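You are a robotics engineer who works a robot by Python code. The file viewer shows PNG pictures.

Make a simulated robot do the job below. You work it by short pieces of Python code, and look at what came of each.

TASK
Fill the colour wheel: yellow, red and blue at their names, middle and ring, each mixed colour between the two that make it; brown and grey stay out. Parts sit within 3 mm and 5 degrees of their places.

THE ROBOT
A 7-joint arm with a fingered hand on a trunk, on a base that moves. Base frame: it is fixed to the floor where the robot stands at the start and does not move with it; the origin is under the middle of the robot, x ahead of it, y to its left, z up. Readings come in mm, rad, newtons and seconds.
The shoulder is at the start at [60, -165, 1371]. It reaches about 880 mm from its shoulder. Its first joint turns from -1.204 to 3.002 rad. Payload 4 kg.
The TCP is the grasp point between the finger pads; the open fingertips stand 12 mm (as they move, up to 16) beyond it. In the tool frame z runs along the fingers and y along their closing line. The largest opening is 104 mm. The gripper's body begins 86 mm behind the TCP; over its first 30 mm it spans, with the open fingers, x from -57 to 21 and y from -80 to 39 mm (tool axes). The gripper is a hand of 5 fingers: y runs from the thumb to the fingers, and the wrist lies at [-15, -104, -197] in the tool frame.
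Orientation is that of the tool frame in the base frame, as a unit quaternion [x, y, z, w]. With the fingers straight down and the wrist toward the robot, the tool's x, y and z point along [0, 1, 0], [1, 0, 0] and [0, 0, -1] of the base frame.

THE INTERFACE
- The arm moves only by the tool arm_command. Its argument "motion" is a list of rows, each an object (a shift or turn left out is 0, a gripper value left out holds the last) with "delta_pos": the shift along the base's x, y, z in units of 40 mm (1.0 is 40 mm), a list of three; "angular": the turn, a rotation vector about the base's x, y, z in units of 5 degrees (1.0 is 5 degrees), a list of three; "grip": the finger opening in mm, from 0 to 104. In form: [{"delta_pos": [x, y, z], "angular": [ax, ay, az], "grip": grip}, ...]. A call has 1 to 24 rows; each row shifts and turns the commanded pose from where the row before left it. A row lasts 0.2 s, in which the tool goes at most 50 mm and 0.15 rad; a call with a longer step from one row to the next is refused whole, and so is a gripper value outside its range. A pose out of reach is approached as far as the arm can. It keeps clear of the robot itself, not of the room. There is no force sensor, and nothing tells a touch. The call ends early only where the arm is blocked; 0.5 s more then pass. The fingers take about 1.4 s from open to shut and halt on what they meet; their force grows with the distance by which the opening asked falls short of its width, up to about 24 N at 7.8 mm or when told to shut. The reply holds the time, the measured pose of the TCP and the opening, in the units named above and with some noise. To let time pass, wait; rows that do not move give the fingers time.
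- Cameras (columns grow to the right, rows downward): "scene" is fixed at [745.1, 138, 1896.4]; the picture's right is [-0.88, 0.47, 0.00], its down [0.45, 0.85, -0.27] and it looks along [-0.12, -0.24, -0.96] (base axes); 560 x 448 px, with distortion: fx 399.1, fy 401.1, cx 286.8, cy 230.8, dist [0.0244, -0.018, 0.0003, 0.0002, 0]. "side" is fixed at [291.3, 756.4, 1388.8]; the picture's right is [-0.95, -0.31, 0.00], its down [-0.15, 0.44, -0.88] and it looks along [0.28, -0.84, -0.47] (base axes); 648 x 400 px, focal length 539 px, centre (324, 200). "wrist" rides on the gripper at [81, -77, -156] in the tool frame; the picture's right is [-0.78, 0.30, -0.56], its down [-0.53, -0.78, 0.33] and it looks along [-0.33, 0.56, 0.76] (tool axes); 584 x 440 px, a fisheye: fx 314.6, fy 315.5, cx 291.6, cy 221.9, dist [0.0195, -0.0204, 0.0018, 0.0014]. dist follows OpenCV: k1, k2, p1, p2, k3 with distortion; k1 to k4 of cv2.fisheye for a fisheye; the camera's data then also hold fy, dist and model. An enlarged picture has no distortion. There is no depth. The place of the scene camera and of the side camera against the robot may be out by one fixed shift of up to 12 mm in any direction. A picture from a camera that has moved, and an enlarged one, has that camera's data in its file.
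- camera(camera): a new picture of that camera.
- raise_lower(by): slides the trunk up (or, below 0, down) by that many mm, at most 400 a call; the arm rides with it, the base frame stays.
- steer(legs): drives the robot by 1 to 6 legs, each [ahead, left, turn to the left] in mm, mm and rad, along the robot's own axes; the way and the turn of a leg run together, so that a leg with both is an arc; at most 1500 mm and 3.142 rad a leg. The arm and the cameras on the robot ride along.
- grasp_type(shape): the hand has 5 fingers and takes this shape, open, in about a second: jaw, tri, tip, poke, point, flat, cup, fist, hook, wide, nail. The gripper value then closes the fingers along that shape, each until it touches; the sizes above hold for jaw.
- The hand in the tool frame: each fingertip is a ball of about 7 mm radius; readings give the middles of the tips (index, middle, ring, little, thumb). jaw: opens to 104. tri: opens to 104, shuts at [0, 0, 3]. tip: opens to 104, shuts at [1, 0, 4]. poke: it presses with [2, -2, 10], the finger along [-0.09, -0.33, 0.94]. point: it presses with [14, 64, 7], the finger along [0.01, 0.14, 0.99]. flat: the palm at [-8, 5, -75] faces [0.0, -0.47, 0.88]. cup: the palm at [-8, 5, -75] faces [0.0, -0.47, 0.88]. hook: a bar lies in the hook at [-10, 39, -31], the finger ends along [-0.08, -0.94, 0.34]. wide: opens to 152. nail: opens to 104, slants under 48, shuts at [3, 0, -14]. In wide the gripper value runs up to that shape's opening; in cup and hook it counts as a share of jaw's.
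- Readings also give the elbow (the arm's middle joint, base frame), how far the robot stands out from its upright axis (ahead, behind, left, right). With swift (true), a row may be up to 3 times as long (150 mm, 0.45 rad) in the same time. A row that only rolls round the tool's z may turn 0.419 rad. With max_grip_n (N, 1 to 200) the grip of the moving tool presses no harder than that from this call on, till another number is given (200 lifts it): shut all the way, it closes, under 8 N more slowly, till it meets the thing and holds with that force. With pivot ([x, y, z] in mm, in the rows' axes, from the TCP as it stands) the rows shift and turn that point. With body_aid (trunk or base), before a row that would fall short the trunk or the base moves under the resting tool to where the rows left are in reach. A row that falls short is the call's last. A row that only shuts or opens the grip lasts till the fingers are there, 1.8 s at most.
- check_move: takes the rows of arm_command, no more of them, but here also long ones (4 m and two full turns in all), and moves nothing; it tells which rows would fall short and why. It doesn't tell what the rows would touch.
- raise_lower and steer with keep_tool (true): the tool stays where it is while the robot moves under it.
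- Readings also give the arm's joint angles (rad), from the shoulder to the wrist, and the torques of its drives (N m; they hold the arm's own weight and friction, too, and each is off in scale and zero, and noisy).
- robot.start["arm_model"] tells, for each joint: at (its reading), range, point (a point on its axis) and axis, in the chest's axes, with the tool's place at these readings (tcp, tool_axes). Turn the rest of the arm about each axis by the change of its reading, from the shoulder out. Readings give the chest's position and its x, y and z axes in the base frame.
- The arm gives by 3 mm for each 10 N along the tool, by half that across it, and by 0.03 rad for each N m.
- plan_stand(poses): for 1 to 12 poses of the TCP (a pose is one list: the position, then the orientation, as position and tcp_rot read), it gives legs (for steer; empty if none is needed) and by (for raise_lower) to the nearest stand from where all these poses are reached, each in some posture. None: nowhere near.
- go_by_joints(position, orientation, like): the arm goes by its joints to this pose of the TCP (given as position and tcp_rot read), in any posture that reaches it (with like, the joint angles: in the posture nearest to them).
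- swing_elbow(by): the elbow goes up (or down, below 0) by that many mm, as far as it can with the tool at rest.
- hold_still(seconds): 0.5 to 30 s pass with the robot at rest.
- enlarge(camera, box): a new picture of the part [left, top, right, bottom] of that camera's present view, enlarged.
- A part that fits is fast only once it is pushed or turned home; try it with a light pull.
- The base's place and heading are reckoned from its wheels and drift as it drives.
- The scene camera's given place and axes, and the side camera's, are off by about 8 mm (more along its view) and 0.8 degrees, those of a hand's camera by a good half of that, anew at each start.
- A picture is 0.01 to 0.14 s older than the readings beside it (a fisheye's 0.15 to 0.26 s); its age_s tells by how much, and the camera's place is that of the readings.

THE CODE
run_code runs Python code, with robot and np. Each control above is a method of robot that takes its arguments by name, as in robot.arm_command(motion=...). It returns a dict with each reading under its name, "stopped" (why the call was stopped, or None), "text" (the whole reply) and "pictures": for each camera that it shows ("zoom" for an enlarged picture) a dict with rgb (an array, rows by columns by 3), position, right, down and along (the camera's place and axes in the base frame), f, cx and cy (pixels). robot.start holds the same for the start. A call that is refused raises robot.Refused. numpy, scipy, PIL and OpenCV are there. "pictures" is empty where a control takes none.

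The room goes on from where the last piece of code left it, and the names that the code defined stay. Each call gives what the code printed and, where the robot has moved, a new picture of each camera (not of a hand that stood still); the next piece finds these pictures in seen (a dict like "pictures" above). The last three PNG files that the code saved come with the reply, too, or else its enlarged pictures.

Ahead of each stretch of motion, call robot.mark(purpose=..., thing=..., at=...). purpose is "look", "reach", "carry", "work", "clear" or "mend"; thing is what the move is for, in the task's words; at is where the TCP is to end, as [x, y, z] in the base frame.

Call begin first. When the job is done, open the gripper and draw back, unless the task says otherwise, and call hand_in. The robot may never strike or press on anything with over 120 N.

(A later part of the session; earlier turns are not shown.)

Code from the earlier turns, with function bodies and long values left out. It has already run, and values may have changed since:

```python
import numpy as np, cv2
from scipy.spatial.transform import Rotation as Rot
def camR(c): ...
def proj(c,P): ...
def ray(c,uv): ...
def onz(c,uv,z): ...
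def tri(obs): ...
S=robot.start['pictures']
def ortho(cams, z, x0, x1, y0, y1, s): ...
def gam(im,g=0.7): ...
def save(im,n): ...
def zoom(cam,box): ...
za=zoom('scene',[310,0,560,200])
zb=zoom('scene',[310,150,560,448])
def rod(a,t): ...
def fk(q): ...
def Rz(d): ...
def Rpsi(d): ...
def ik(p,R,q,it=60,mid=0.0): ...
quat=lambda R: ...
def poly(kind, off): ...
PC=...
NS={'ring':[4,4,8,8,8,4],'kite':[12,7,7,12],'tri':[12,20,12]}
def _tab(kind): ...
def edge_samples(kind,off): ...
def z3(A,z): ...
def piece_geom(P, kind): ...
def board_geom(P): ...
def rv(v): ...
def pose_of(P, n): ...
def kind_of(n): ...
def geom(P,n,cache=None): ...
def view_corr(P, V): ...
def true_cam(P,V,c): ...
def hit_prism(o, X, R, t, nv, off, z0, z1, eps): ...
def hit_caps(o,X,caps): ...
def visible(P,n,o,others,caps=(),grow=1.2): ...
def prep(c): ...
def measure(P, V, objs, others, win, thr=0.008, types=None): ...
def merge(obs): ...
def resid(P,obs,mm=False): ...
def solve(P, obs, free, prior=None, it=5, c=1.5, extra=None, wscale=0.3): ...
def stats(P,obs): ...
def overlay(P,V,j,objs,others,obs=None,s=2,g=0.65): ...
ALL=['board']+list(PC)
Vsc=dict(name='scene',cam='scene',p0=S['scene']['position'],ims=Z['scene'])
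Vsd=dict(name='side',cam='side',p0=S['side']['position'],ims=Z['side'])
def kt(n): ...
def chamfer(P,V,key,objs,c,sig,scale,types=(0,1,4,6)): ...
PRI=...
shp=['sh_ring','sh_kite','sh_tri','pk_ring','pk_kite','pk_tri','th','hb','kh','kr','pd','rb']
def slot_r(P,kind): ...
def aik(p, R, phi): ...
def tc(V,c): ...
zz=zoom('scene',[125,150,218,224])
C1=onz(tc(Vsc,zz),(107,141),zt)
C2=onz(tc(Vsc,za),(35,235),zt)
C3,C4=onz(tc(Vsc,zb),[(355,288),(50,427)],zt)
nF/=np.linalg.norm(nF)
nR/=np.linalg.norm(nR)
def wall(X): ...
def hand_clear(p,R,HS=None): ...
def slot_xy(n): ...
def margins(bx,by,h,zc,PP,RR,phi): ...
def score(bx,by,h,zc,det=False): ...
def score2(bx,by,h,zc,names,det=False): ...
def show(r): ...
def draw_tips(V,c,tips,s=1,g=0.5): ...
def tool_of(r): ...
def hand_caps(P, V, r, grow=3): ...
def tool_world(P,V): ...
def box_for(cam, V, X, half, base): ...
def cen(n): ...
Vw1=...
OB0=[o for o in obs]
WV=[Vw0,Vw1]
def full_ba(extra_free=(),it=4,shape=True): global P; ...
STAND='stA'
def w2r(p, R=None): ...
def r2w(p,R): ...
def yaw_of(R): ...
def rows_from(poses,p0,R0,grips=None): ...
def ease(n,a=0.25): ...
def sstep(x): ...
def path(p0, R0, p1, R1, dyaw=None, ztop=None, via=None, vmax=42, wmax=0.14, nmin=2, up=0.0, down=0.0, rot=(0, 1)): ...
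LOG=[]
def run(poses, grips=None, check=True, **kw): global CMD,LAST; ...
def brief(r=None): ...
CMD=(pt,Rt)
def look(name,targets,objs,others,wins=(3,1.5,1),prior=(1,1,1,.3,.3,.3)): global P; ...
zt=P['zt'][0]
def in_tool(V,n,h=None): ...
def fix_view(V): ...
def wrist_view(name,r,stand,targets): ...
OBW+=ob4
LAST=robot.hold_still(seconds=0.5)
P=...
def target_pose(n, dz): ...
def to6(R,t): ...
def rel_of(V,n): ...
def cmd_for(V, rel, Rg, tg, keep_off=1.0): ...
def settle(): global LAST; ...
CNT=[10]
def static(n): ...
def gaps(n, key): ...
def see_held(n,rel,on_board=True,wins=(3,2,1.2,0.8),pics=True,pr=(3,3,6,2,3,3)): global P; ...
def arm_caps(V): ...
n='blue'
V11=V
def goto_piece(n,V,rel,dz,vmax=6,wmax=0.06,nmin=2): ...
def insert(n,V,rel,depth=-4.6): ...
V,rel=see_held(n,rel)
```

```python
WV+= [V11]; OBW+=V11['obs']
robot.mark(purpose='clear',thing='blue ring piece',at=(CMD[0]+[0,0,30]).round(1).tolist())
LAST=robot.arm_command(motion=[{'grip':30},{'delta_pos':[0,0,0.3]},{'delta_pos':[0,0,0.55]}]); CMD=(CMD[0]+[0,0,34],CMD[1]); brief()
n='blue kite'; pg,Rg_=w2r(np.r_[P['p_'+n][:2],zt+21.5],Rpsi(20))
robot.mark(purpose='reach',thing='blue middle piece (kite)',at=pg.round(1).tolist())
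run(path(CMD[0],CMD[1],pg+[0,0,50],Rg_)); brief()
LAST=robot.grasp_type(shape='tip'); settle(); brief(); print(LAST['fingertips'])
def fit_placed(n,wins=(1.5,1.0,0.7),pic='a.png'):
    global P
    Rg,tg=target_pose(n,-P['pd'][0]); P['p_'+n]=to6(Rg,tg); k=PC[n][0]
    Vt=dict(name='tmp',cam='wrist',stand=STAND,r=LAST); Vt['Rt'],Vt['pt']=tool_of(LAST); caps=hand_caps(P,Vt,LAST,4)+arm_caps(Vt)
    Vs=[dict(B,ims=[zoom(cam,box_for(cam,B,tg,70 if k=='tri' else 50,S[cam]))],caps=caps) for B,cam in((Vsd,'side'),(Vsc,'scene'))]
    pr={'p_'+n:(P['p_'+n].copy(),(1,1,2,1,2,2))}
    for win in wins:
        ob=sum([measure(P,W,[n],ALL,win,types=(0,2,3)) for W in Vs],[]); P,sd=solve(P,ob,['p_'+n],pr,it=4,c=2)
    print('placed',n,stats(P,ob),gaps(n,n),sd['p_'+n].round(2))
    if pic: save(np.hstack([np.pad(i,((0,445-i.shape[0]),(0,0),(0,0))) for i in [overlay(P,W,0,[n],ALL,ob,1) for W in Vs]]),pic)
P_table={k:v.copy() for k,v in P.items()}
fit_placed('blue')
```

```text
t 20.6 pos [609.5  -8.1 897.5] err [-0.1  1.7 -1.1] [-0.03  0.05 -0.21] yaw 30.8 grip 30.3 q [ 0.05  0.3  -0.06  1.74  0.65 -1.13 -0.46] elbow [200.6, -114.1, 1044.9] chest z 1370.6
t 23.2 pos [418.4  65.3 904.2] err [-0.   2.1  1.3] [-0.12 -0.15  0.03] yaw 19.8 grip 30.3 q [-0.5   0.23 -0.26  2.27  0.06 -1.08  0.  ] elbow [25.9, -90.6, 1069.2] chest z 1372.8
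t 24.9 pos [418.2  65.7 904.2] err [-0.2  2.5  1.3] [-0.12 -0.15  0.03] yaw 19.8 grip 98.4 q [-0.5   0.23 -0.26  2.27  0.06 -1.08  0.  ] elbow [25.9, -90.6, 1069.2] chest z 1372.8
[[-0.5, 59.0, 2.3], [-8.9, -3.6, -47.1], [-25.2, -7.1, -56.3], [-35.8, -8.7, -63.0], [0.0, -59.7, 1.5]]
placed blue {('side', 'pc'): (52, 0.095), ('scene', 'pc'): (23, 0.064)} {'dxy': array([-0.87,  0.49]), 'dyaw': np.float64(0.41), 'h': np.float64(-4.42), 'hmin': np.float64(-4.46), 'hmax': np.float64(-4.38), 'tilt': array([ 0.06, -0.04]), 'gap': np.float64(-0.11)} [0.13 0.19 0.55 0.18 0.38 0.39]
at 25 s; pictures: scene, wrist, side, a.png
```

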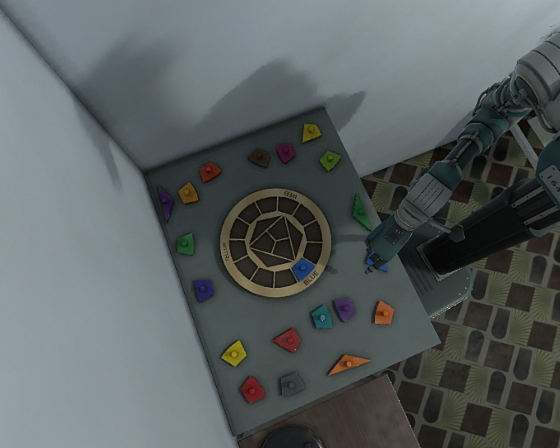

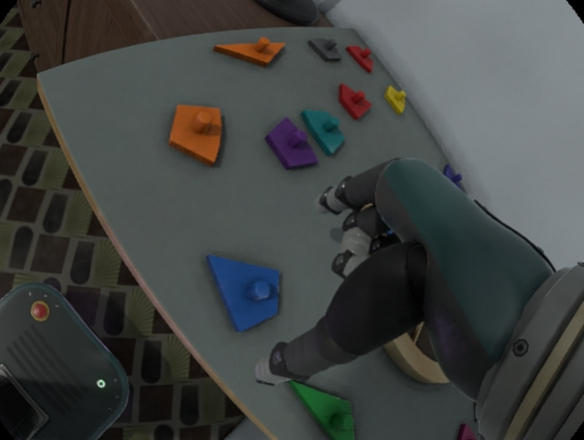

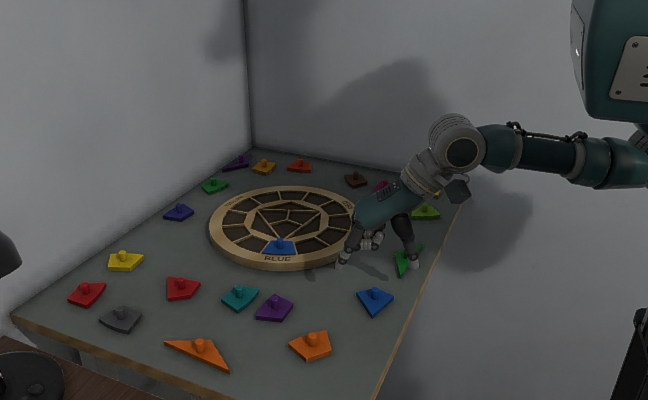

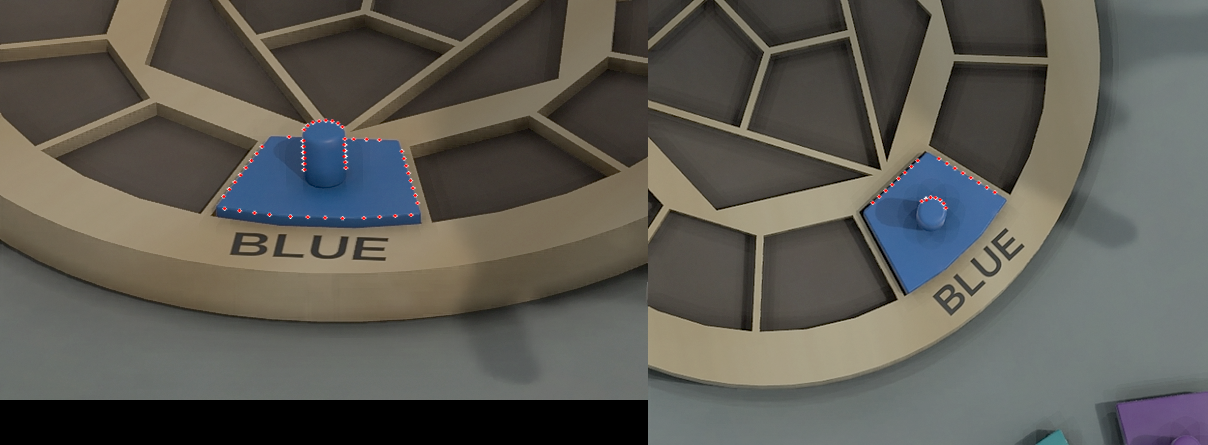

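```python
def read_prior(V,sig=(.5,.5,.5,.1,.1,.1)):
    Rt,pt=tool_of(V['r']) if 'r' in V else tool_of(robot.start)
    return (np.r_[pt-V['pt'],np.degrees(Rot.from_matrix(Rt@V['Rt'].T).as_rotvec())],sig)
Vw1['r']=r1=[x for x in [Vw1['r']]][0]
bc=cen('board')
Vw6,ob6=look('w6',[(cen('blue kite'),55),(cen('orange'),60),(cen('violet')+[30,0,0],90),(cen('green tri'),70),(cen('red kite')+[60,0,0],120),(cen('orange tri'),80)],static('blue'),ALL,prior=(2,2,2,.4,.4,.4))
WV.append(Vw6); OBW+=ob6
P['p_blue#t']=P_table['p_blue'].copy()
for o in OB0+OBW:
    if o['n']=='blue': o['n']='blue#t'
pf=['p_'+m for m in PC if m!='blue']+['p_blue#t']
for V in WV: PRI['c_'+V['name']]=read_prior(V)
full_ba()
for V in WV: print(V['name'],(P['c_'+V['name']]-PRI['c_'+V['name']][0]).round(2),PRI['c_'+V['name']][0].round(2))
zt=P['zt'][0]; fit_placed('blue',pic=None)
for k in NS: print(k,slot_r(P,k))
print({k:P[k].round(2) for k in shp})
def hand_caps(P,V,r,grow=3):
    R,t=tool_world(P,V); f=np.array(r['fingertips']); L=[]
    def seg(a,b,r0,r1,n):
        for s in np.linspace(0,1,n): L.append((np.asarray(a)*(1-s)+np.asarray(b)*s,r0*(1-s)+r1*s))
    pip=np.array([0.5*f[0][0]+5,0.62*f[0][1]+18,-31]); seg(f[0],pip,7,9,7); seg(pip,[10,27,-72],9,12,6)
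    if f[1][2]>-20: pip=np.array([-10,0.55*f[1][1]+28,-34]); seg(f[1],pip,7,9,7); seg(pip,[-9,27,-72],9,12,6)
    else: seg([-9,26,-33],[-9,2,-33],10,10,4); seg([-9,26,-33],[-9,27,-72],10,12,4)
    seg(f[4],[0,0.35*f[4][1]-24,-42],8,11,7); seg([0,0.35*f[4][1]-24,-42],[0,-35,-90],15,19,5)
    seg([-26,25,-40],[-26,0,-40],11,11,3); seg([-44,20,-48],[-42,0,-48],11,11,3); seg([-26,25,-40],[-26,25,-72],10,12,3); seg([-44,20,-48],[-44,22,-72],10,12,3)
    for x in(-42,-18,5): seg([x,20,-78],[x*0.7-5,-45,-120],15,24,5)
    seg([-15,-47,-121],[-15,-104,-197],36,52,4)
    return [(t+R@c,rr+grow) for c,rr in L]
GT=np.array([0,0.5,3.0])
def grasp_pose(n,R,lift=0):
    Rp,tp=pose_of(P,n); return w2r(tp+[0,0,P['th'][0]+10+lift]-R@GT,R)
def cmd_offset():
    Rt,pt=tool_of(LAST); return CMD[0]-pt
def see_knob(n,pic=True):
    global P
    CNT[0]+=1; name='w%d'%CNT[0]; Rt,pt=tool_of(LAST); t,R=r2w(pt,Rt); tp=cen(n)
    V=wrist_view(name,LAST,STAND,[(tp,70 if PC[n][0]=='tri' else 52),(tp+R@np.array([70,60,0]),90),(tp+R@np.array([70,-40,0]),80),(cen('board'),140)])
    PRI['c_'+name]=(read_prior(V)[0],(2,2,2,.3,.3,.3)); P['c_'+name]=PRI['c_'+name][0].copy()
    near=[m for m in ALL if m=='board' or np.linalg.norm(cen(m)-tp)<350]
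    for win in (4,2.5,1.5,1):
        V['caps']=hand_caps(P,V,LAST,2); ob=measure(P,V,near,ALL,win); P,sd=solve(P,ob,['c_'+name],PRI,it=4,c=2)
    V['obs']=ob; k=in_tool(V,n)
    print(name,stats(P,ob),stats(P,[o for o in ob if o['n']==n]),'vs reading',(P['c_'+name]-PRI['c_'+name][0]).round(2),'sd',sd['c_'+name].round(2)); print('  knob in tool',k.round(2))
    if pic:
        R,t=tool_world(P,V); tips=t+np.array(LAST['fingertips'])@R.T; b=box_for('side',Vsd,t,45,S['side'])
        i1=overlay(P,V,1,near,ALL,ob,1); i2=draw_tips(Vsd,zoom('side',b),tips,1)
        save(np.hstack([i1,np.pad(i2,((0,184),(0,0),(0,0)))]),'a.png')
    return V,k
p1,R1=grasp_pose(n,Rpsi(20),2.0); p1=p1+cmd_offset()*[1,1,0]
ps=path(CMD[0],CMD[1],p1,R1,vmax=14); print(len(ps))
run(ps,[32]*len(ps)); settle(); brief(); print(LAST['fingertips'])
V,k=see_knob(n)
```

```text
w6 {('w6', 'pc'): (697, 0.101)} [ 1.46 -2.18  0.18  0.04  0.06 -0.02] [0.06 0.08 0.12 0.03 0.02 0.01]
he [ 3.18 -4.11  5.53  0.09  0.15 -0.06] [0.64 0.71 0.79 0.06 0.07 0.12]
zt [829.67] [1.09]
board [ 640.9  -104.8   -15.15] [1.26 1.31 0.14]
rb [151.92] [0.28]
stA [ 2.41  3.12 -0.27 -0.11  0.03  0.13] [0.81 0.91 0.48 0.06 0.06 0.1 ]
w0 [ 0.04 -0.01  0.12 -0.14  0.01 -0.02] [ 0.8   0.36  0.77  0.04 -0.   -0.03]
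w1 [ 0.03  0.78  0.82  0.04 -0.04  0.03] [ 0.49 -1.33 -0.34 -0.07 -0.02  0.06]
w4 [ 0.01 -0.05  0.16  0.04 -0.04  0.05] [ 1.13  0.13 -0.45  0.03  0.1  -0.04]
w11 [-0.07 -0.28 -0.48  0.    0.02  0.02] [-0.87  0.26  1.95 -0.04  0.11  0.11]
w6 [ 0.03 -0.45 -0.63  0.03  0.04 -0.06] [ 1.04 -0.16  1.19 -0.02 -0.01  0.11]
placed blue {('side', 'pc'): (52, 0.094), ('scene', 'pc'): (23, 0.059)} {'dxy': array([-0.87,  0.49]), 'dyaw': np.float64(0.4), 'h': np.float64(-4.46), 'hmin': np.float64(-4.5), 'hmax': np.float64(-4.41), 'tilt': array([ 0.07, -0.04]), 'gap': np.float64(-0.1)} [0.13 0.2  0.55 0.18 0.38 0.39]
ring (np.float64(106.00976026511276), array([0.67047968, 0.66559475, 0.68099512, 0.66026907, 0.68099512, 0.66559475]))
kite (np.float64(29.600881949170457), array([0.65567409, 0.65567409, 0.65567409, 0.65567409]))
tri (np.float64(53.18808608587573), array([0.63968779, 0.63968779, 0.63968779]))
{'sh_ring': array([21.22, 22.82, 25.14, 22.6 ]), 'sh_kite': array([22.43, 23.37]), 'sh_tri': array([20.09, 11.43]), 'pk_ring': array([127.9 , 127.89,  -1.61, -82.75]), 'pk_kite': array([37.89, -1.61]), 'pk_tri': array([ 66.8 , -41.12]), 'th': array([7.8]), 'hb': array([18.31]), 'kh': array([17.13]), 'kr': array([6.32]), 'pd': array([4.68]), 'rb': array([151.92])}
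6
t 27.1 pos [416.8  64.5 854.2] err [-0.9  2.5  1.3] [-0.24 -0.16 -0.08] yaw 19.8 grip 30.2 q [-0.51  0.23 -0.27  2.12  0.06 -0.92 -0.  ] elbow [21.4, -88.2, 1071.9] chest z 1372.8
[[-0.6, 22.7, 4.3], [-9.1, -3.6, -46.3], [-24.9, -7.2, -55.4], [-36.7, -8.2, -61.5], [0.1, -23.8, 3.1]]
w18 {('w18', 'board'): (65, 0.139), ('w18', 'pc'): (423, 0.121)} {('w18', 'pc'): (59, 0.071)} vs reading [ 0.23  0.21  0.21  0.02  0.02 -0.07] sd [0.13 0.09 0.21 0.05 0.04 0.03]
  knob in tool [-0.3   0.85  6.5 ]
at 27 s; pictures: scene, wrist, side, a.png
```

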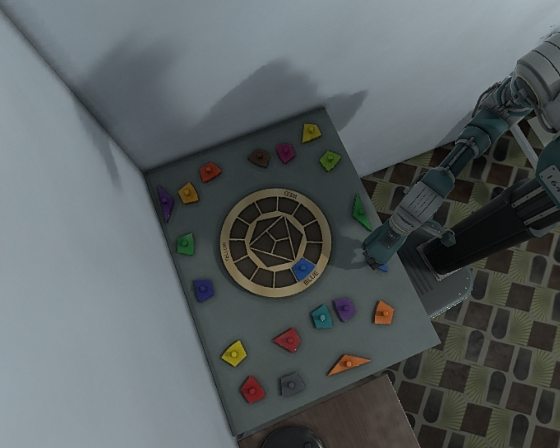

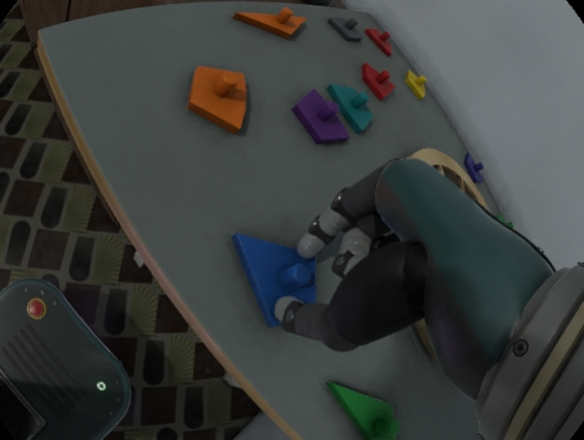

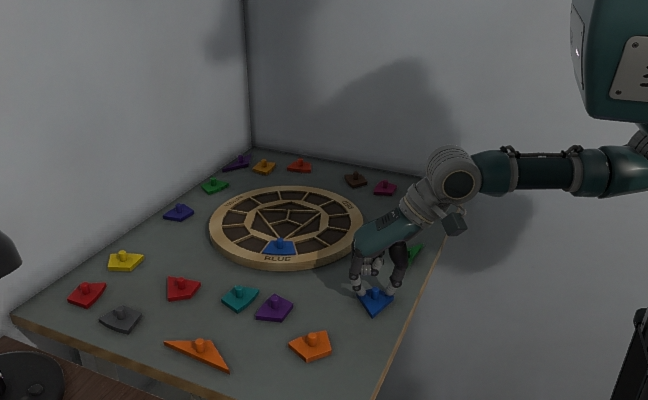

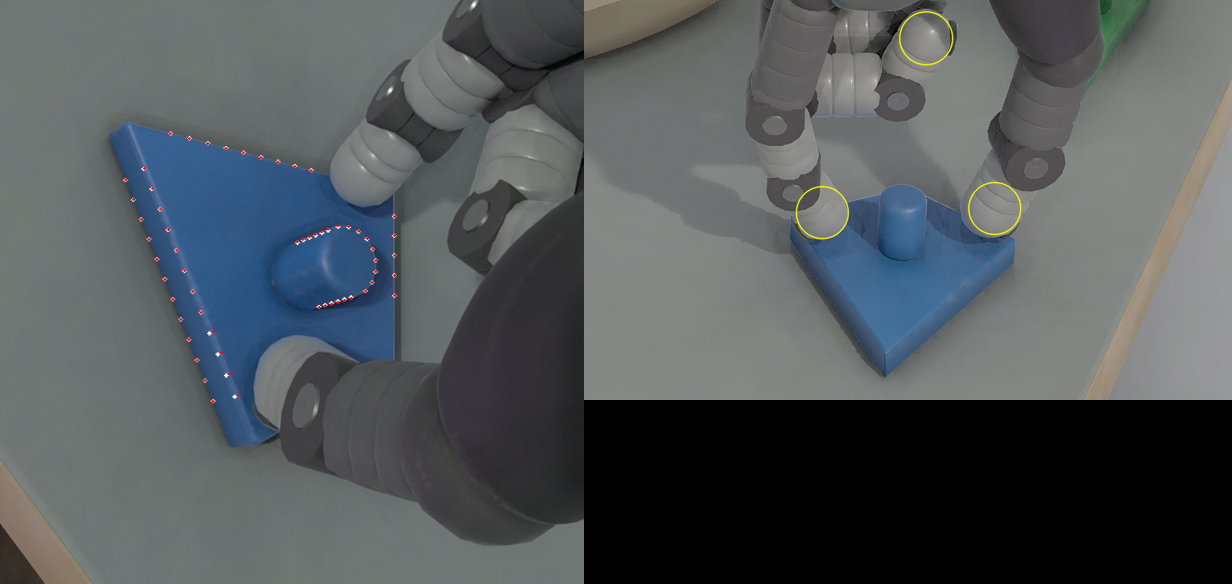

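```python
def pinch(n,V,k,force=12):
    global LAST,CMD
    R,t=tool_world(P,V); d=R@(k-GT); p1=CMD[0]+d
    rows=[{'delta_pos':(d/40).tolist()},{'grip':0}]
    LAST=robot.arm_command(motion=rows,max_grip_n=force); CMD=(p1,CMD[1]); settle(); brief(); print(LAST['fingertips'][0],LAST['fingertips'][4])
    Rt,pt=tool_of(LAST); t,R=r2w(pt,Rt); Rp,tp=pose_of(P,n)
    return R.T@Rp,R.T@(tp-t)
GT=np.array([0,0.5,3.3])
rel=pinch(n,V,k)
V,rel=see_held(n,rel,on_board=False,pr=(2,2,5,0.5,1,1)); print(in_tool(V,n+'#h').round(2),P['p_'+n].round(2),P['p_'+n+'#h'].round(2))
```

```text
t 29.0 pos [418.4  64.5 852.7] err [0.3 2.7 3. ] [-0.08 -0.13 -0.18] yaw 19.7 grip 5.8 q [-0.51  0.22 -0.27  2.11  0.06 -0.91 -0.  ] elbow [21.4, -88.2, 1071.9] chest z 1372.8
[2.0, 11.3, 3.8] [-0.1, -10.8, 3.4]
w19 {('w19', 'board'): (69, 0.133), ('w19', 'pc'): (424, 0.146)} c [-0.08  0.59  0.5  -0.08  0.01  0.07]
  held {('w19', 'pc'): (39, 0.031), ('side', 'pc'): (50, 0.066), ('scene', 'pc'): (16, 0.058)} sd [0.16 0.14 0.26 0.19 0.37 0.44] slip [-0.71  1.21 -0.46] [ 0.16  0.13 -0.81]
[-0.41  0.89  4.33] [420.    67.3   98.73] [420.75  67.18  99.58 829.44  -0.02   0.13]
at 29 s; pictures: scene, wrist, side, a.png
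```

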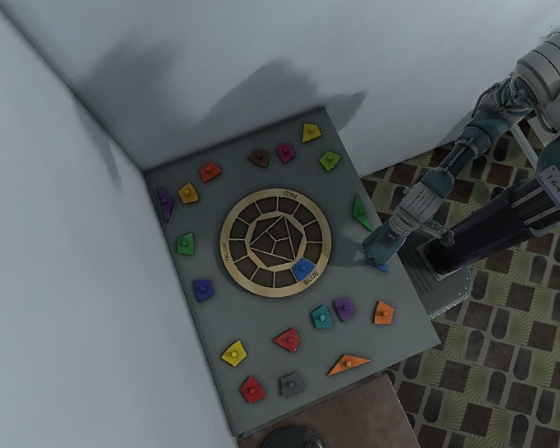

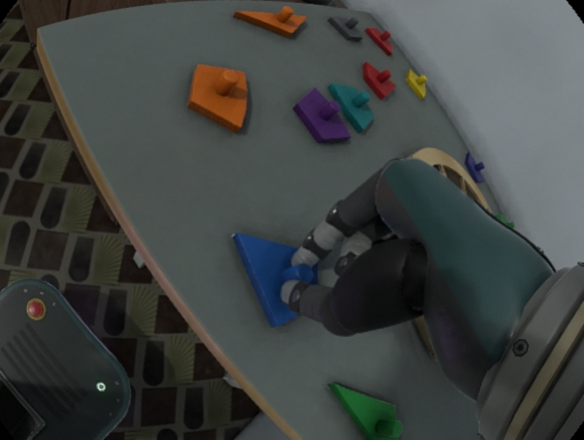

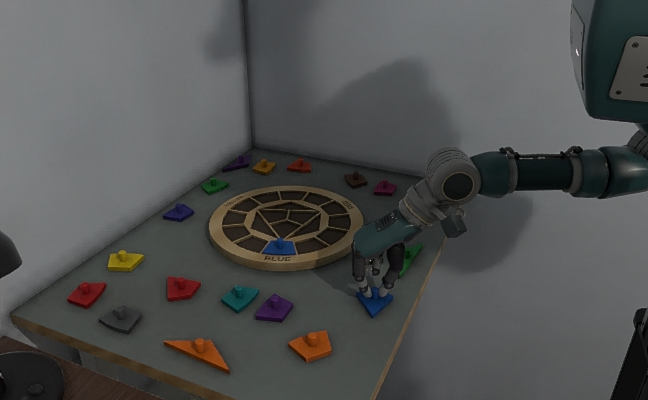

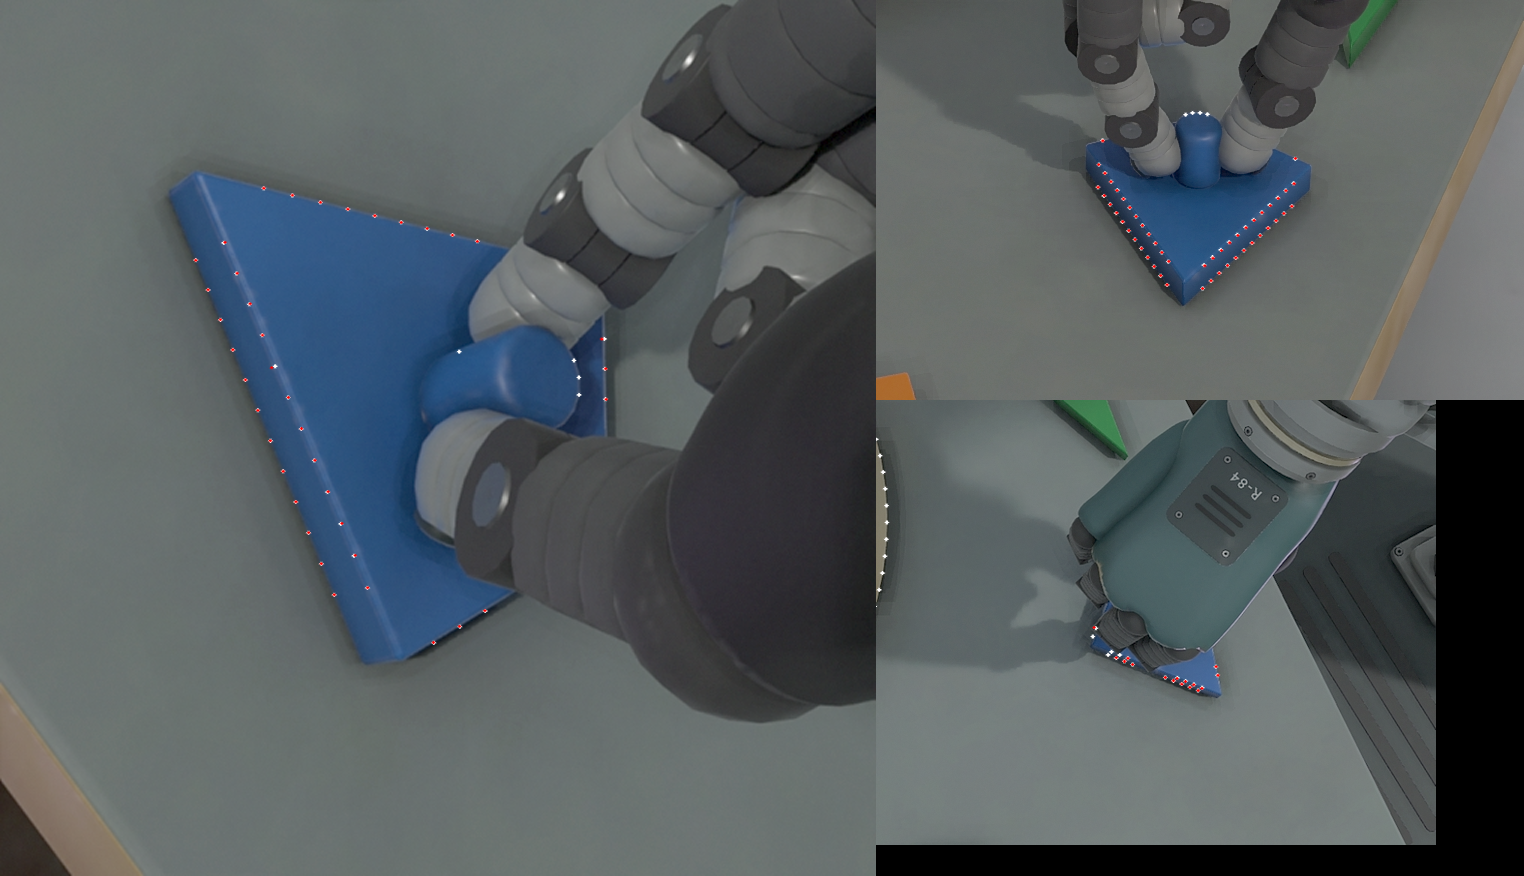

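```python
def label(n):
    k=PC[n][0]; return {'ring':n+' ring piece','kite':n.split()[0]+' middle piece (kite)','tri':n.split()[0]+' triangle piece'}[k]
def carry(n,V,rel,turn=None,dz=4.0,via=None,go=True,ztop=None,**kw):
    Rg,tg=target_pose(n,dz); p1,R1=cmd_for(V,rel,Rg,tg)
    d=(P['board'][2]+PC[n][4]-P['p_'+n+'#h'][2]+180)%360-180
    if turn is not None: d+=360*round((turn-d)/360)
    ps=path(CMD[0],CMD[1],p1,R1,dyaw=d,ztop=ztop or zt+76,via=via,**{**dict(up=0.1,down=0.1),**kw})
    if not go: return ps
    robot.mark(purpose='carry',thing=label(n),at=(p1-[0,0,dz+4.6]).round(1).tolist())
    run(ps); settle(); brief(); print(len(ps),'rows',LAST['fingertips'][0],LAST['fingertips'][4])
    return see_held(n,rel)
V,rel=carry(n,V,rel)
```

```text
t 32.5 pos [631.5 -78.3 873.5] err [1.2 3.9 1.4] [-0.09 -0.15  0.27] yaw 25.4 grip 5.8 q [ 0.11  0.47 -0.15  1.59  0.69 -1.01 -0.36] elbow [221.2, -171.0, 1069.7] chest z 1372.2
10 rows [2.0, 11.3, 3.8] [-0.1, -10.8, 3.4]
w20 {('w20', 'board'): (506, 0.034), ('w20', 'pc'): (57, 0.085)} c [0.57 1.31 0.65 0.03 0.04 0.15]
  held {('w20', 'pc'): (39, 0.091), ('side', 'pc'): (51, 0.08), ('scene', 'pc'): (16, 0.108)} sd [0.17 0.13 0.31 0.18 0.44 0.43] slip [ 0.14 -0.3  -0.1 ] [ 0.97 -0.64 -0.98]
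   {'dxy': array([-0.15,  0.34]), 'dyaw': np.float64(1.34), 'h': np.float64(3.5), 'hmin': np.float64(2.91), 'hmax': np.float64(4.17), 'tilt': array([-1.01,  0.77]), 'gap': np.float64(-0.48)}
at 33 s; pictures: scene, wrist, side, a.png
```

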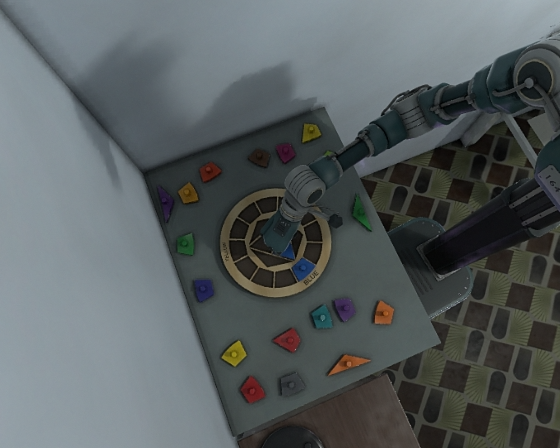

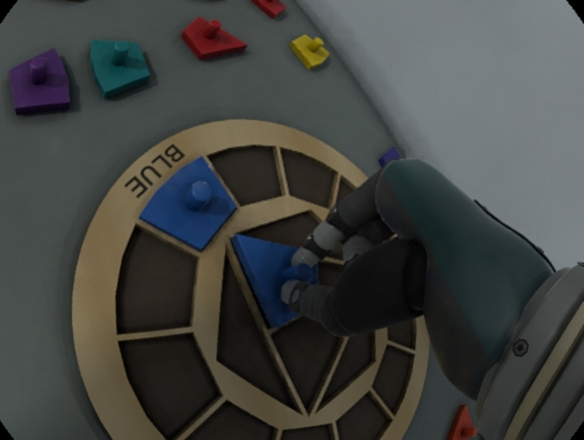

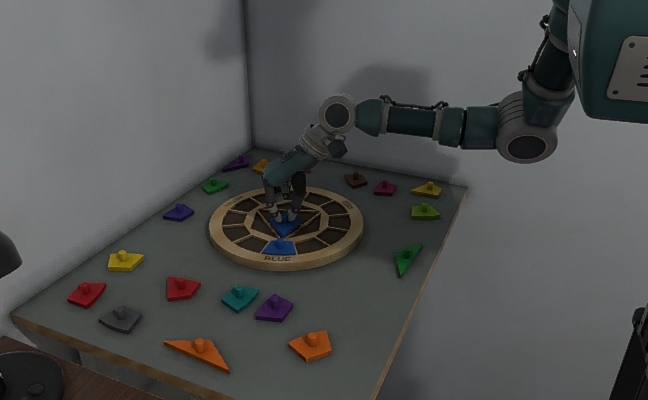

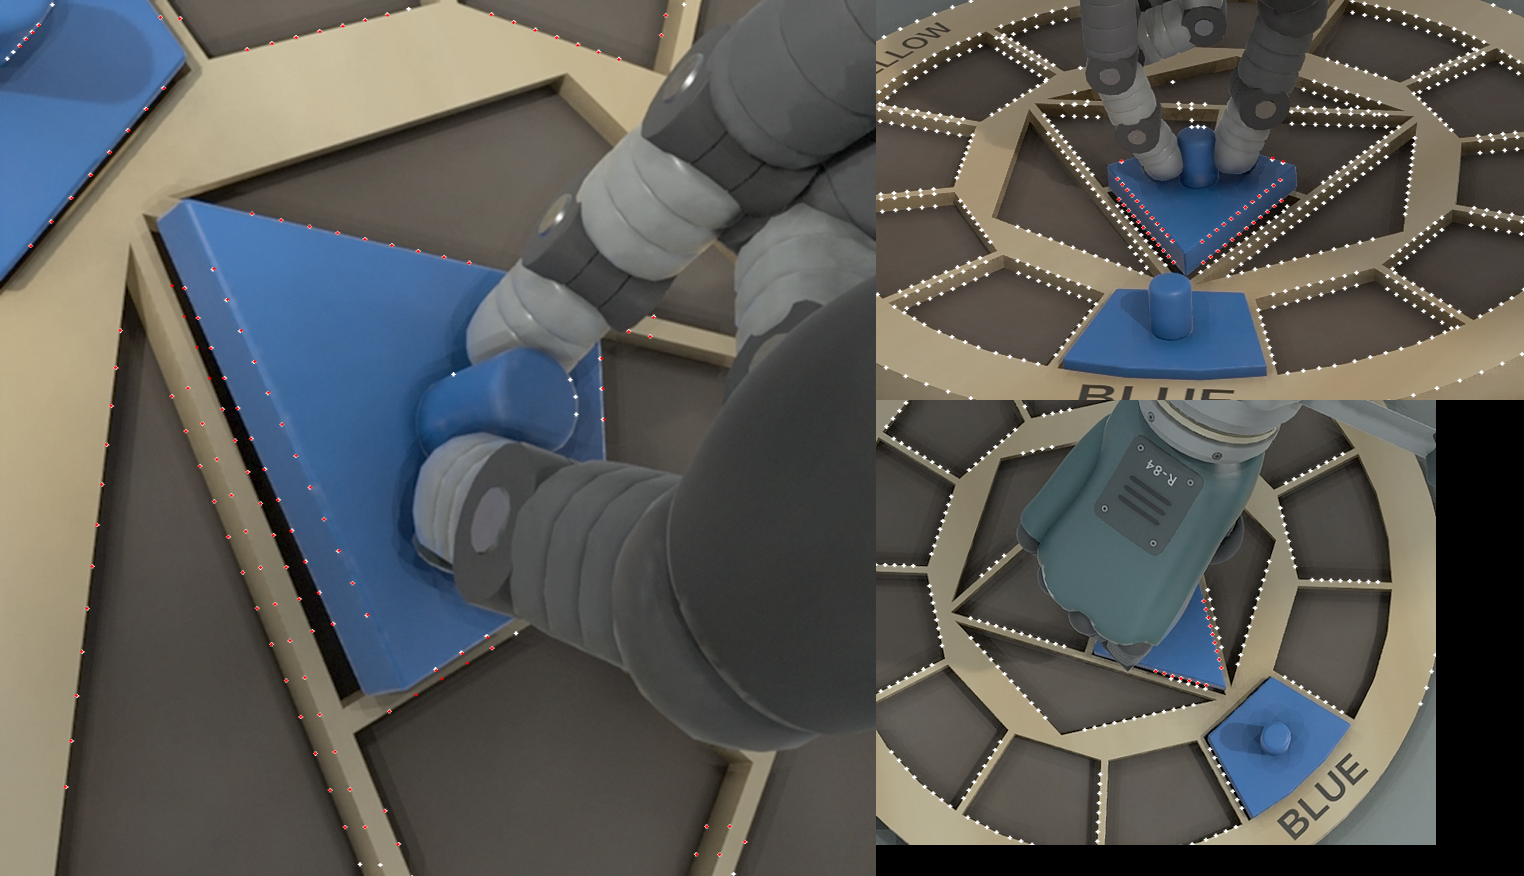

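```python
def align(n,V,rel,dz=1.3,tries=3,tol=0.15):
    for i in range(tries):
        goto_piece(n,V,rel,dz); settle(); V,rel=see_held(n,rel,wins=(1.5,1.0,0.8),pr=(2,2,3,1.5,2,2)); g=gaps(n,n+'#h')
        if np.hypot(*g['dxy'])<1.1 and abs(g['dyaw'])<0.7 and np.abs(g['tilt']).max()<1.0: return V,rel,True
    return V,rel,False
def seat(n,V,rel):
    insert(n,V,rel); settle(); brief()
    return see_held(n,rel,wins=(1.2,0.8,0.7),pr=(1,1,2,1.5,2,2))
V,rel,ok=align(n,V,rel)
if ok: V,rel=seat(n,V,rel)
```

```text
w21 {('w21', 'board'): (495, 0.036), ('w21', 'pc'): (57, 0.093)} c [ 0.28  0.05  0.79  0.05 -0.01 -0.05]
  held {('w21', 'pc'): (39, 0.088), ('side', 'pc'): (51, 0.068), ('scene', 'pc'): (18, 0.058)} sd [0.15 0.13 0.29 0.17 0.41 0.4 ] slip [ 0.02  0.01 -0.04] [-0.08  0.03 -0.02]
   {'dxy': array([-0.22, -0.29]), 'dyaw': np.float64(0.07), 'h': np.float64(1.4), 'hmin': np.float64(1.23), 'hmax': np.float64(1.68), 'tilt': array([0.31, 0.21]), 'gap': np.float64(0.28)}
t 36.2 pos [629.6 -80.4 865.7] err [-0.7  2.   1.8] [0.38 0.1  0.35] yaw 24.1 grip 6.0 q [ 0.09  0.46 -0.14  1.57  0.7  -0.97 -0.36] elbow [216.0, -167.3, 1068.6] chest z 1372.2
w22 {('w22', 'board'): (492, 0.036), ('w22', 'pc'): (57, 0.095)} c [ 0.26  0.34  1.15 -0.06 -0.02  0.02]
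  held {('w22', 'pc'): (28, 0.031), ('side', 'pc'): (27, 0.03), ('scene', 'pc'): (10, 0.07)} sd [0.18 0.13 0.35 0.2  0.47 0.41] slip [ 0.22 -0.34  0.01] [0.11 0.08 0.84]
   {'dxy': array([-0.62, -0.29]), 'dyaw': np.float64(-0.75), 'h': np.float64(-4.45), 'hmin': np.float64(-4.53), 'hmax': np.float64(-4.33), 'tilt': array([ 0.18, -0.07]), 'gap': np.float64(-0.17)}
at 36 s; pictures: scene, wrist, side, a.png
```

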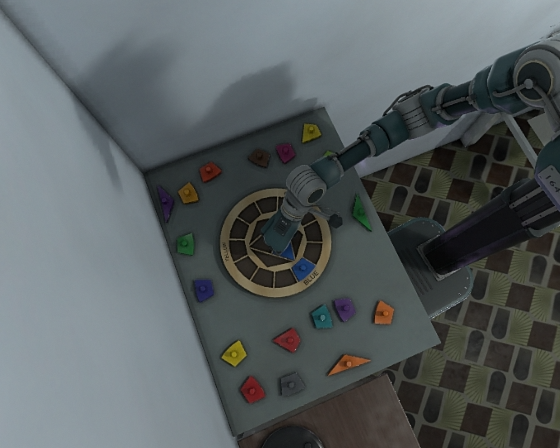

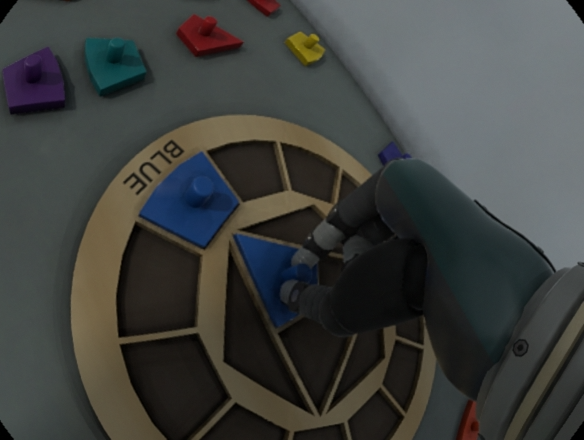

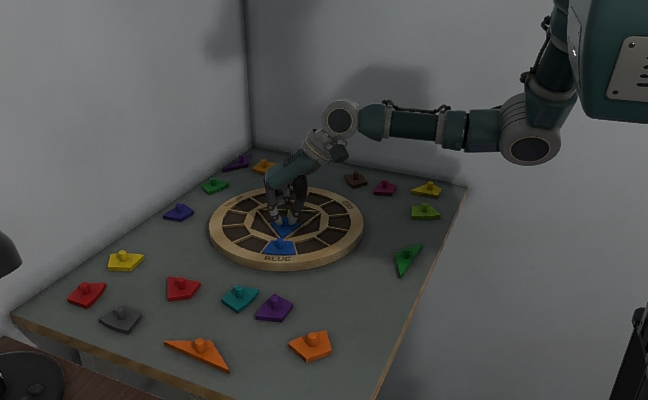

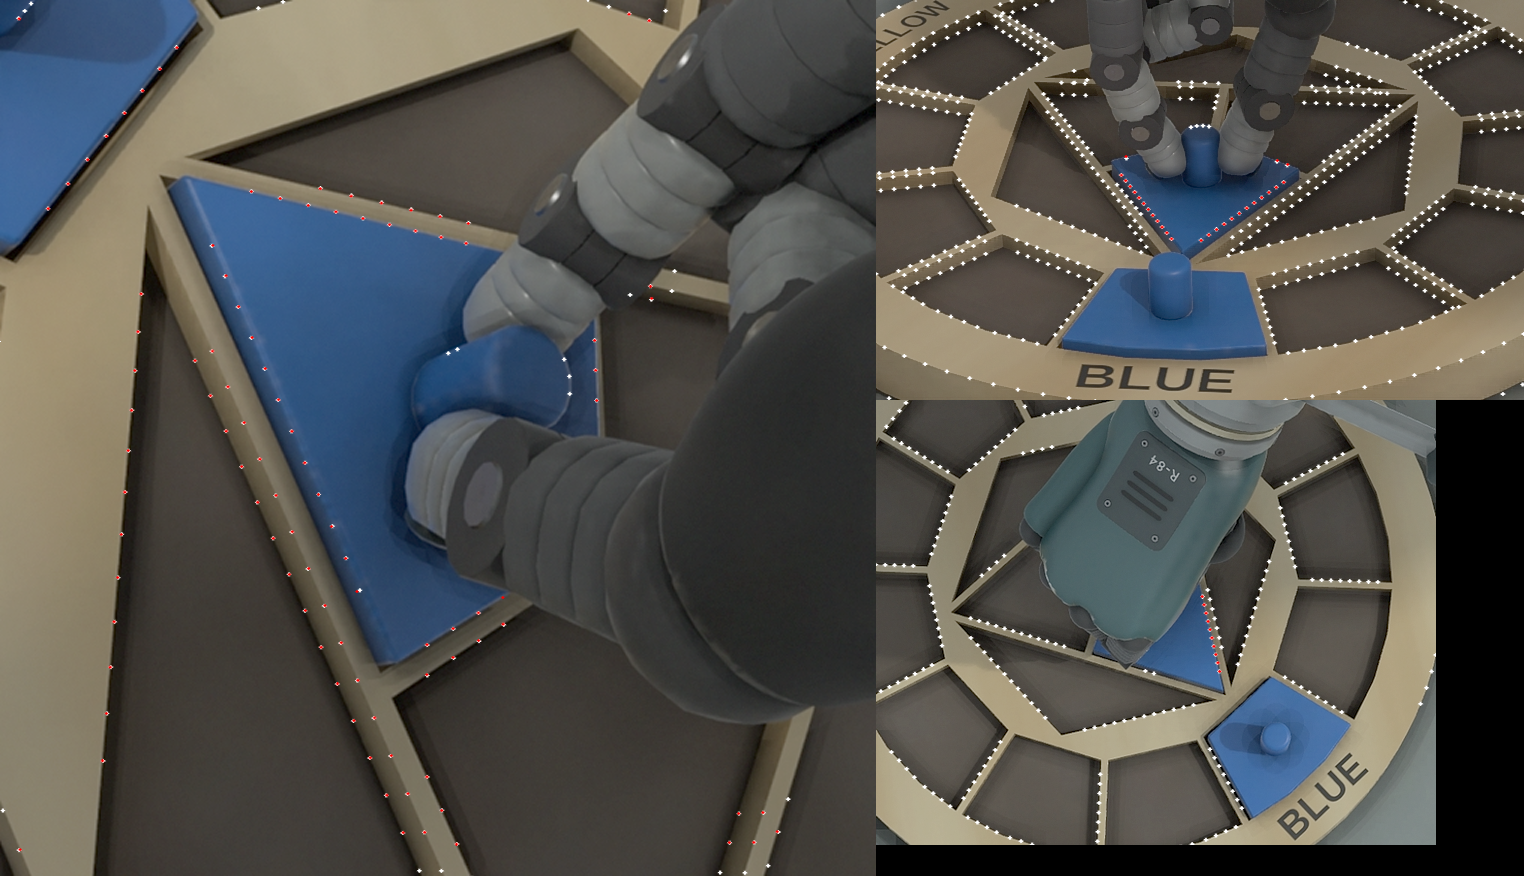

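```python
def walls():
    global C1,C2,C3,C4,nF,nR
    zt=P['zt'][0]; C1=onz(tc(Vsc,zz),(107,141),zt); C2=onz(tc(Vsc,za),(35,235),zt); C3,C4=onz(tc(Vsc,zb),[(355,288),(50,427)],zt)
    nF=np.cross(C4-C1,[0,0,1]); nF/=np.linalg.norm(nF); nR=np.cross(C1-C2,[0,0,1]); nR/=np.linalg.norm(nR)
walls()
def swivel(r):
    Rt,pt=tool_of(r); C=np.array(r['chest axes']).T; o=np.array(r['chest position']); ph=np.radians(np.arange(-60,130,2.))
    q,El,W,d=aik(((pt-o)@C)[None],(C.T@Rt)[None],ph); i=np.abs(q[0]-r['joint angles']).sum(1).argmin(); return round(np.degrees(ph[i])),round(d[0])
def path_clear(ps): return round(min(hand_clear(*r2w(p,R)) for p,R in ps),1)
def release(n,up=26):
    global LAST,CMD
    robot.mark(purpose='clear',thing=label(n),at=(CMD[0]+[0,0,up]).round(1).tolist())
    LAST=robot.arm_command(motion=[{'grip':28},{'delta_pos':[0,0,0.4*up/40]},{'delta_pos':[0,0,0.6*up/40]}]); CMD=(CMD[0]+[0,0,up],CMD[1])
    assert not LAST['stopped'],LAST['text']
def check_board():
    global P
    Vt=dict(name='tmp',cam='wrist',stand=STAND,r=LAST); Vt['Rt'],Vt['pt']=tool_of(LAST); caps=hand_caps(P,Vt,LAST,4)+arm_caps(Vt); bc=cen('board')
    Vs=[dict(B,ims=[zoom(cam,box_for(cam,B,bc,h,S[cam]))],caps=caps) for B,cam,h in((Vsd,'side',100),(Vsc,'scene',160))]
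    b0=P['board'].copy()
    for win in(2,1):
        ob=sum([measure(P,W,['board'],ALL,win,types=(4,6)) for W in Vs],[]); Q,sd=solve(P,ob,['board'],{'board':(b0,(2,2,1))},it=3,c=2)
        d=Q['board']-b0
        if np.abs(d[:2]).max()>0.25 or abs(d[2])>0.1: P=Q
    print('board moved',d.round(2),sd['board'].round(2))
def reach(n,R,dyaw=None,prev=None,via=None,ztop=None,grip=30,lift=2.0,go=True,**kw):
    p1,R1=grasp_pose(n,R,lift); off=np.array([0.,-2.3,-1.2]) if STAND=='stA' else OFFB; p1=p1+off
    ps=path(CMD[0],CMD[1],p1,R1,dyaw=dyaw,ztop=ztop or max(zt+68,CMD[0][2]),via=via,**{**dict(up=0.0,down=0.12),**kw})
    print('rows',len(ps),'wall clearance',path_clear(ps))
    if not go: return ps
    robot.mark(purpose='reach',thing=label(n),at=(p1-[0,0,lift]).round(1).tolist())
    run(ps,[grip]*len(ps)); settle(); brief(); print('swivel',swivel(LAST))
    if prev: check_board(); fit_placed(prev,pic='b.png')
    return see_knob(n)
print([swivel(r) for c,r in LOG])
release('blue kite'); n='green tri'
V,k=reach(n,Rpsi(0),prev='blue kite')
```

```text
[(46, 363), (48, 386), (20, 467), (22, 474), (22, 479), (8, 316), (10, 359), (36, 495), (36, 496), (36, 498)]
rows 9 wall clearance 230.0
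t 41.7 pos [388.  -69.2 853.6] err [-1.4  1.1  1.8] [ 0.22 -0.13  0.37] yaw 0.2 grip 28.3 q [-0.7   0.23  0.08  2.16  0.19 -0.81  0.07] elbow [-31.1, -98.4, 1103.4] chest z 1372.3
swivel (38, 349)
board moved [ 0.01 -0.02 -0.01] [0.04 0.04 0.03]
placed blue kite {('side', 'pc'): (56, 0.08), ('scene', 'pc'): (34, 0.08)} {'dxy': array([-0.41, -0.24]), 'dyaw': np.float64(-0.64), 'h': np.float64(-4.06), 'hmin': np.float64(-4.27), 'hmax': np.float64(-3.93), 'tilt': array([-0.21, -0.23]), 'gap': np.float64(0.06)} [0.14 0.17 0.39 0.15 0.32 0.39]
w23 {('w23', 'board'): (689, 0.098), ('w23', 'pc'): (212, 0.123)} {('w23', 'pc'): (55, 0.062)} vs reading [ 1.31  0.43 -0.5  -0.01  0.   -0.04] sd [0.12 0.15 0.2  0.03 0.03 0.03]
  knob in tool [0.78 0.58 5.45]
at 42 s; pictures: scene, wrist, side, b.png, a.png
```

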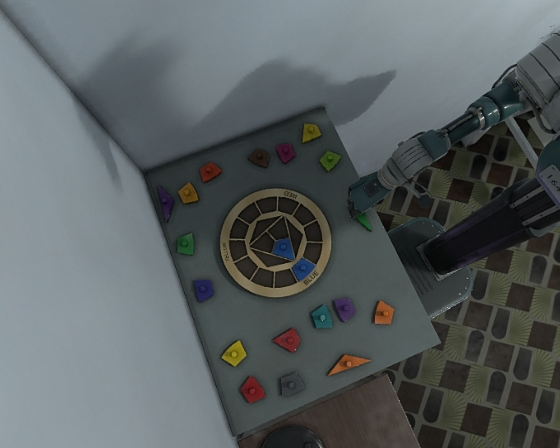

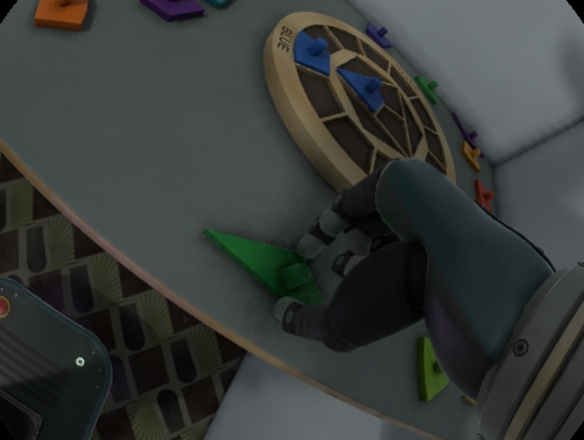

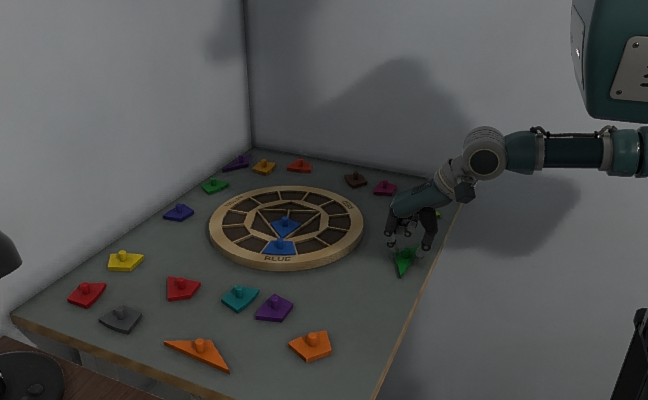

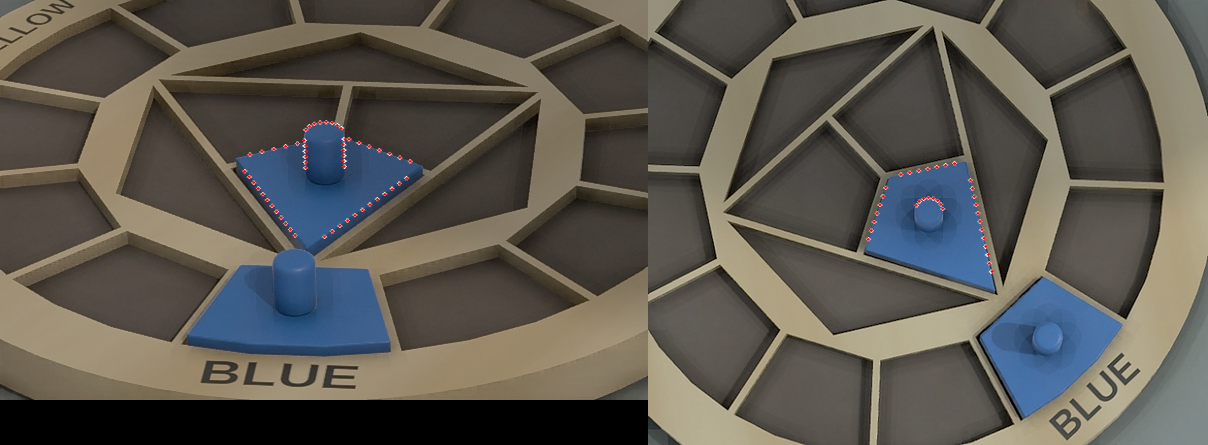

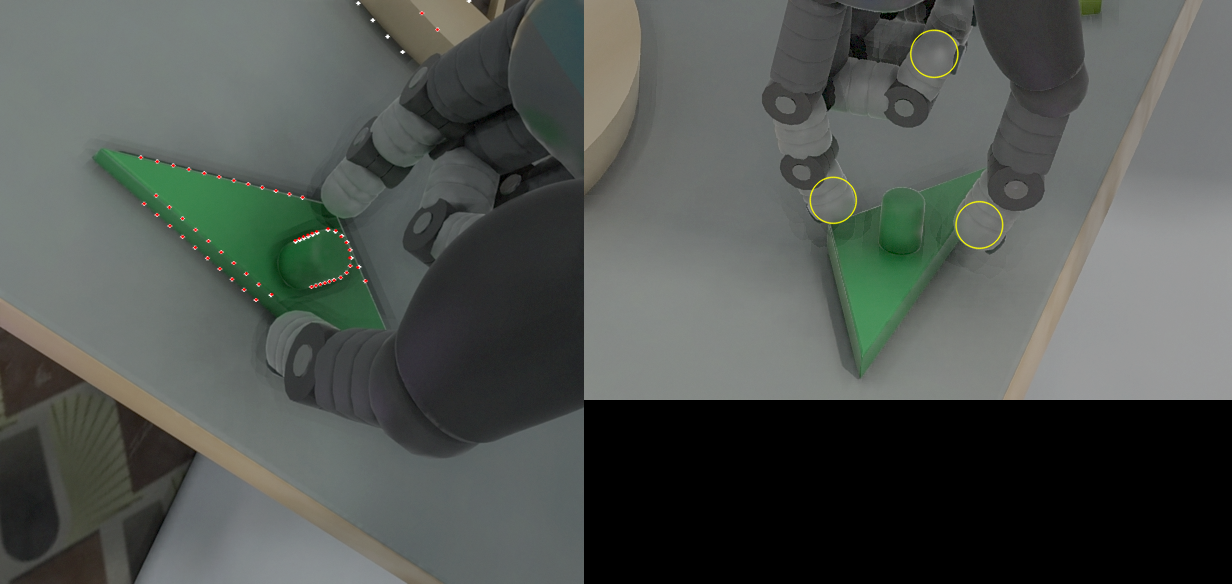

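```python
def grab(n,V,k):
    rel=pinch(n,V,k)
    V,rel=see_held(n,rel,on_board=False,pr=(2,2,5,0.5,1,1),pics=False); kk=in_tool(V,n+'#h'); print('  knob',kk.round(2),'turned',(P['p_'+n+'#h'][:3]-P['p_'+n]).round(2))
    assert 4<LAST['gripper_width']<9 and abs(kk[0])<2.5,'odd grip'
    return V,rel
V,rel=grab(n,V,k)
V,rel=carry(n,V,rel)
```

```text
t 43.5 pos [389.  -67.5 850.8] err [-0.5  2.   1.2] [ 0.22 -0.13  0.37] yaw 0.2 grip 6.6 q [-0.7   0.22  0.08  2.15  0.18 -0.8   0.07] elbow [-28.7, -94.5, 1104.5] chest z 1372.3
[1.0, 7.1, 4.3] [-0.1, -16.3, 2.7]
w24 {('w24', 'board'): (689, 0.097), ('w24', 'pc'): (152, 0.13)} c [1.57 0.98 0.57 0.09 0.1  0.03]
  held {('w24', 'pc'): (20, 0.1), ('side', 'pc'): (21, 0.158), ('scene', 'pc'): (24, 0.256)} sd [0.21 0.43 0.32 0.31 0.6  0.86] slip [ 1.52 -1.42 -0.01] [-0.66  0.12 -2.48]
  knob [ 1.   -0.73  3.14] turned [-1.09  1.53  2.4 ]
t 47.2 pos [677.5 -69.3 873.1] err [-0.2  3.2  1.4] [0.06 0.13 0.26] yaw 53.2 grip 5.2 q [ 0.43  0.51 -0.34  1.22  1.1  -1.12 -0.96] elbow [309.2, -178.5, 1106.0] chest z 1371.2
10 rows [1.0, 7.1, 4.3] [0.0, -14.8, 3.4]
w25 {('w25', 'board'): (491, 0.038), ('w25', 'pc'): (109, 0.153)} c [-1.25 -0.04  0.56 -0.1  -0.07  0.11]
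  held {('w25', 'pc'): (33, 0.282), ('side', 'pc'): (35, 0.043), ('scene', 'pc'): (25, 0.435)} sd [0.26 0.25 0.26 0.23 0.7  0.49] slip [ 3.34 -2.07  0.91] [-2.02  1.37  1.  ]
   {'dxy': array([-3.58,  1.58]), 'dyaw': np.float64(-1.17), 'h': np.float64(3.82), 'hmin': np.float64(1.7), 'hmax': np.float64(5.34), 'tilt': array([2.27, 0.14]), 'gap': np.float64(-1.98)}
at 47 s; pictures: scene, wrist, side, a.png
```

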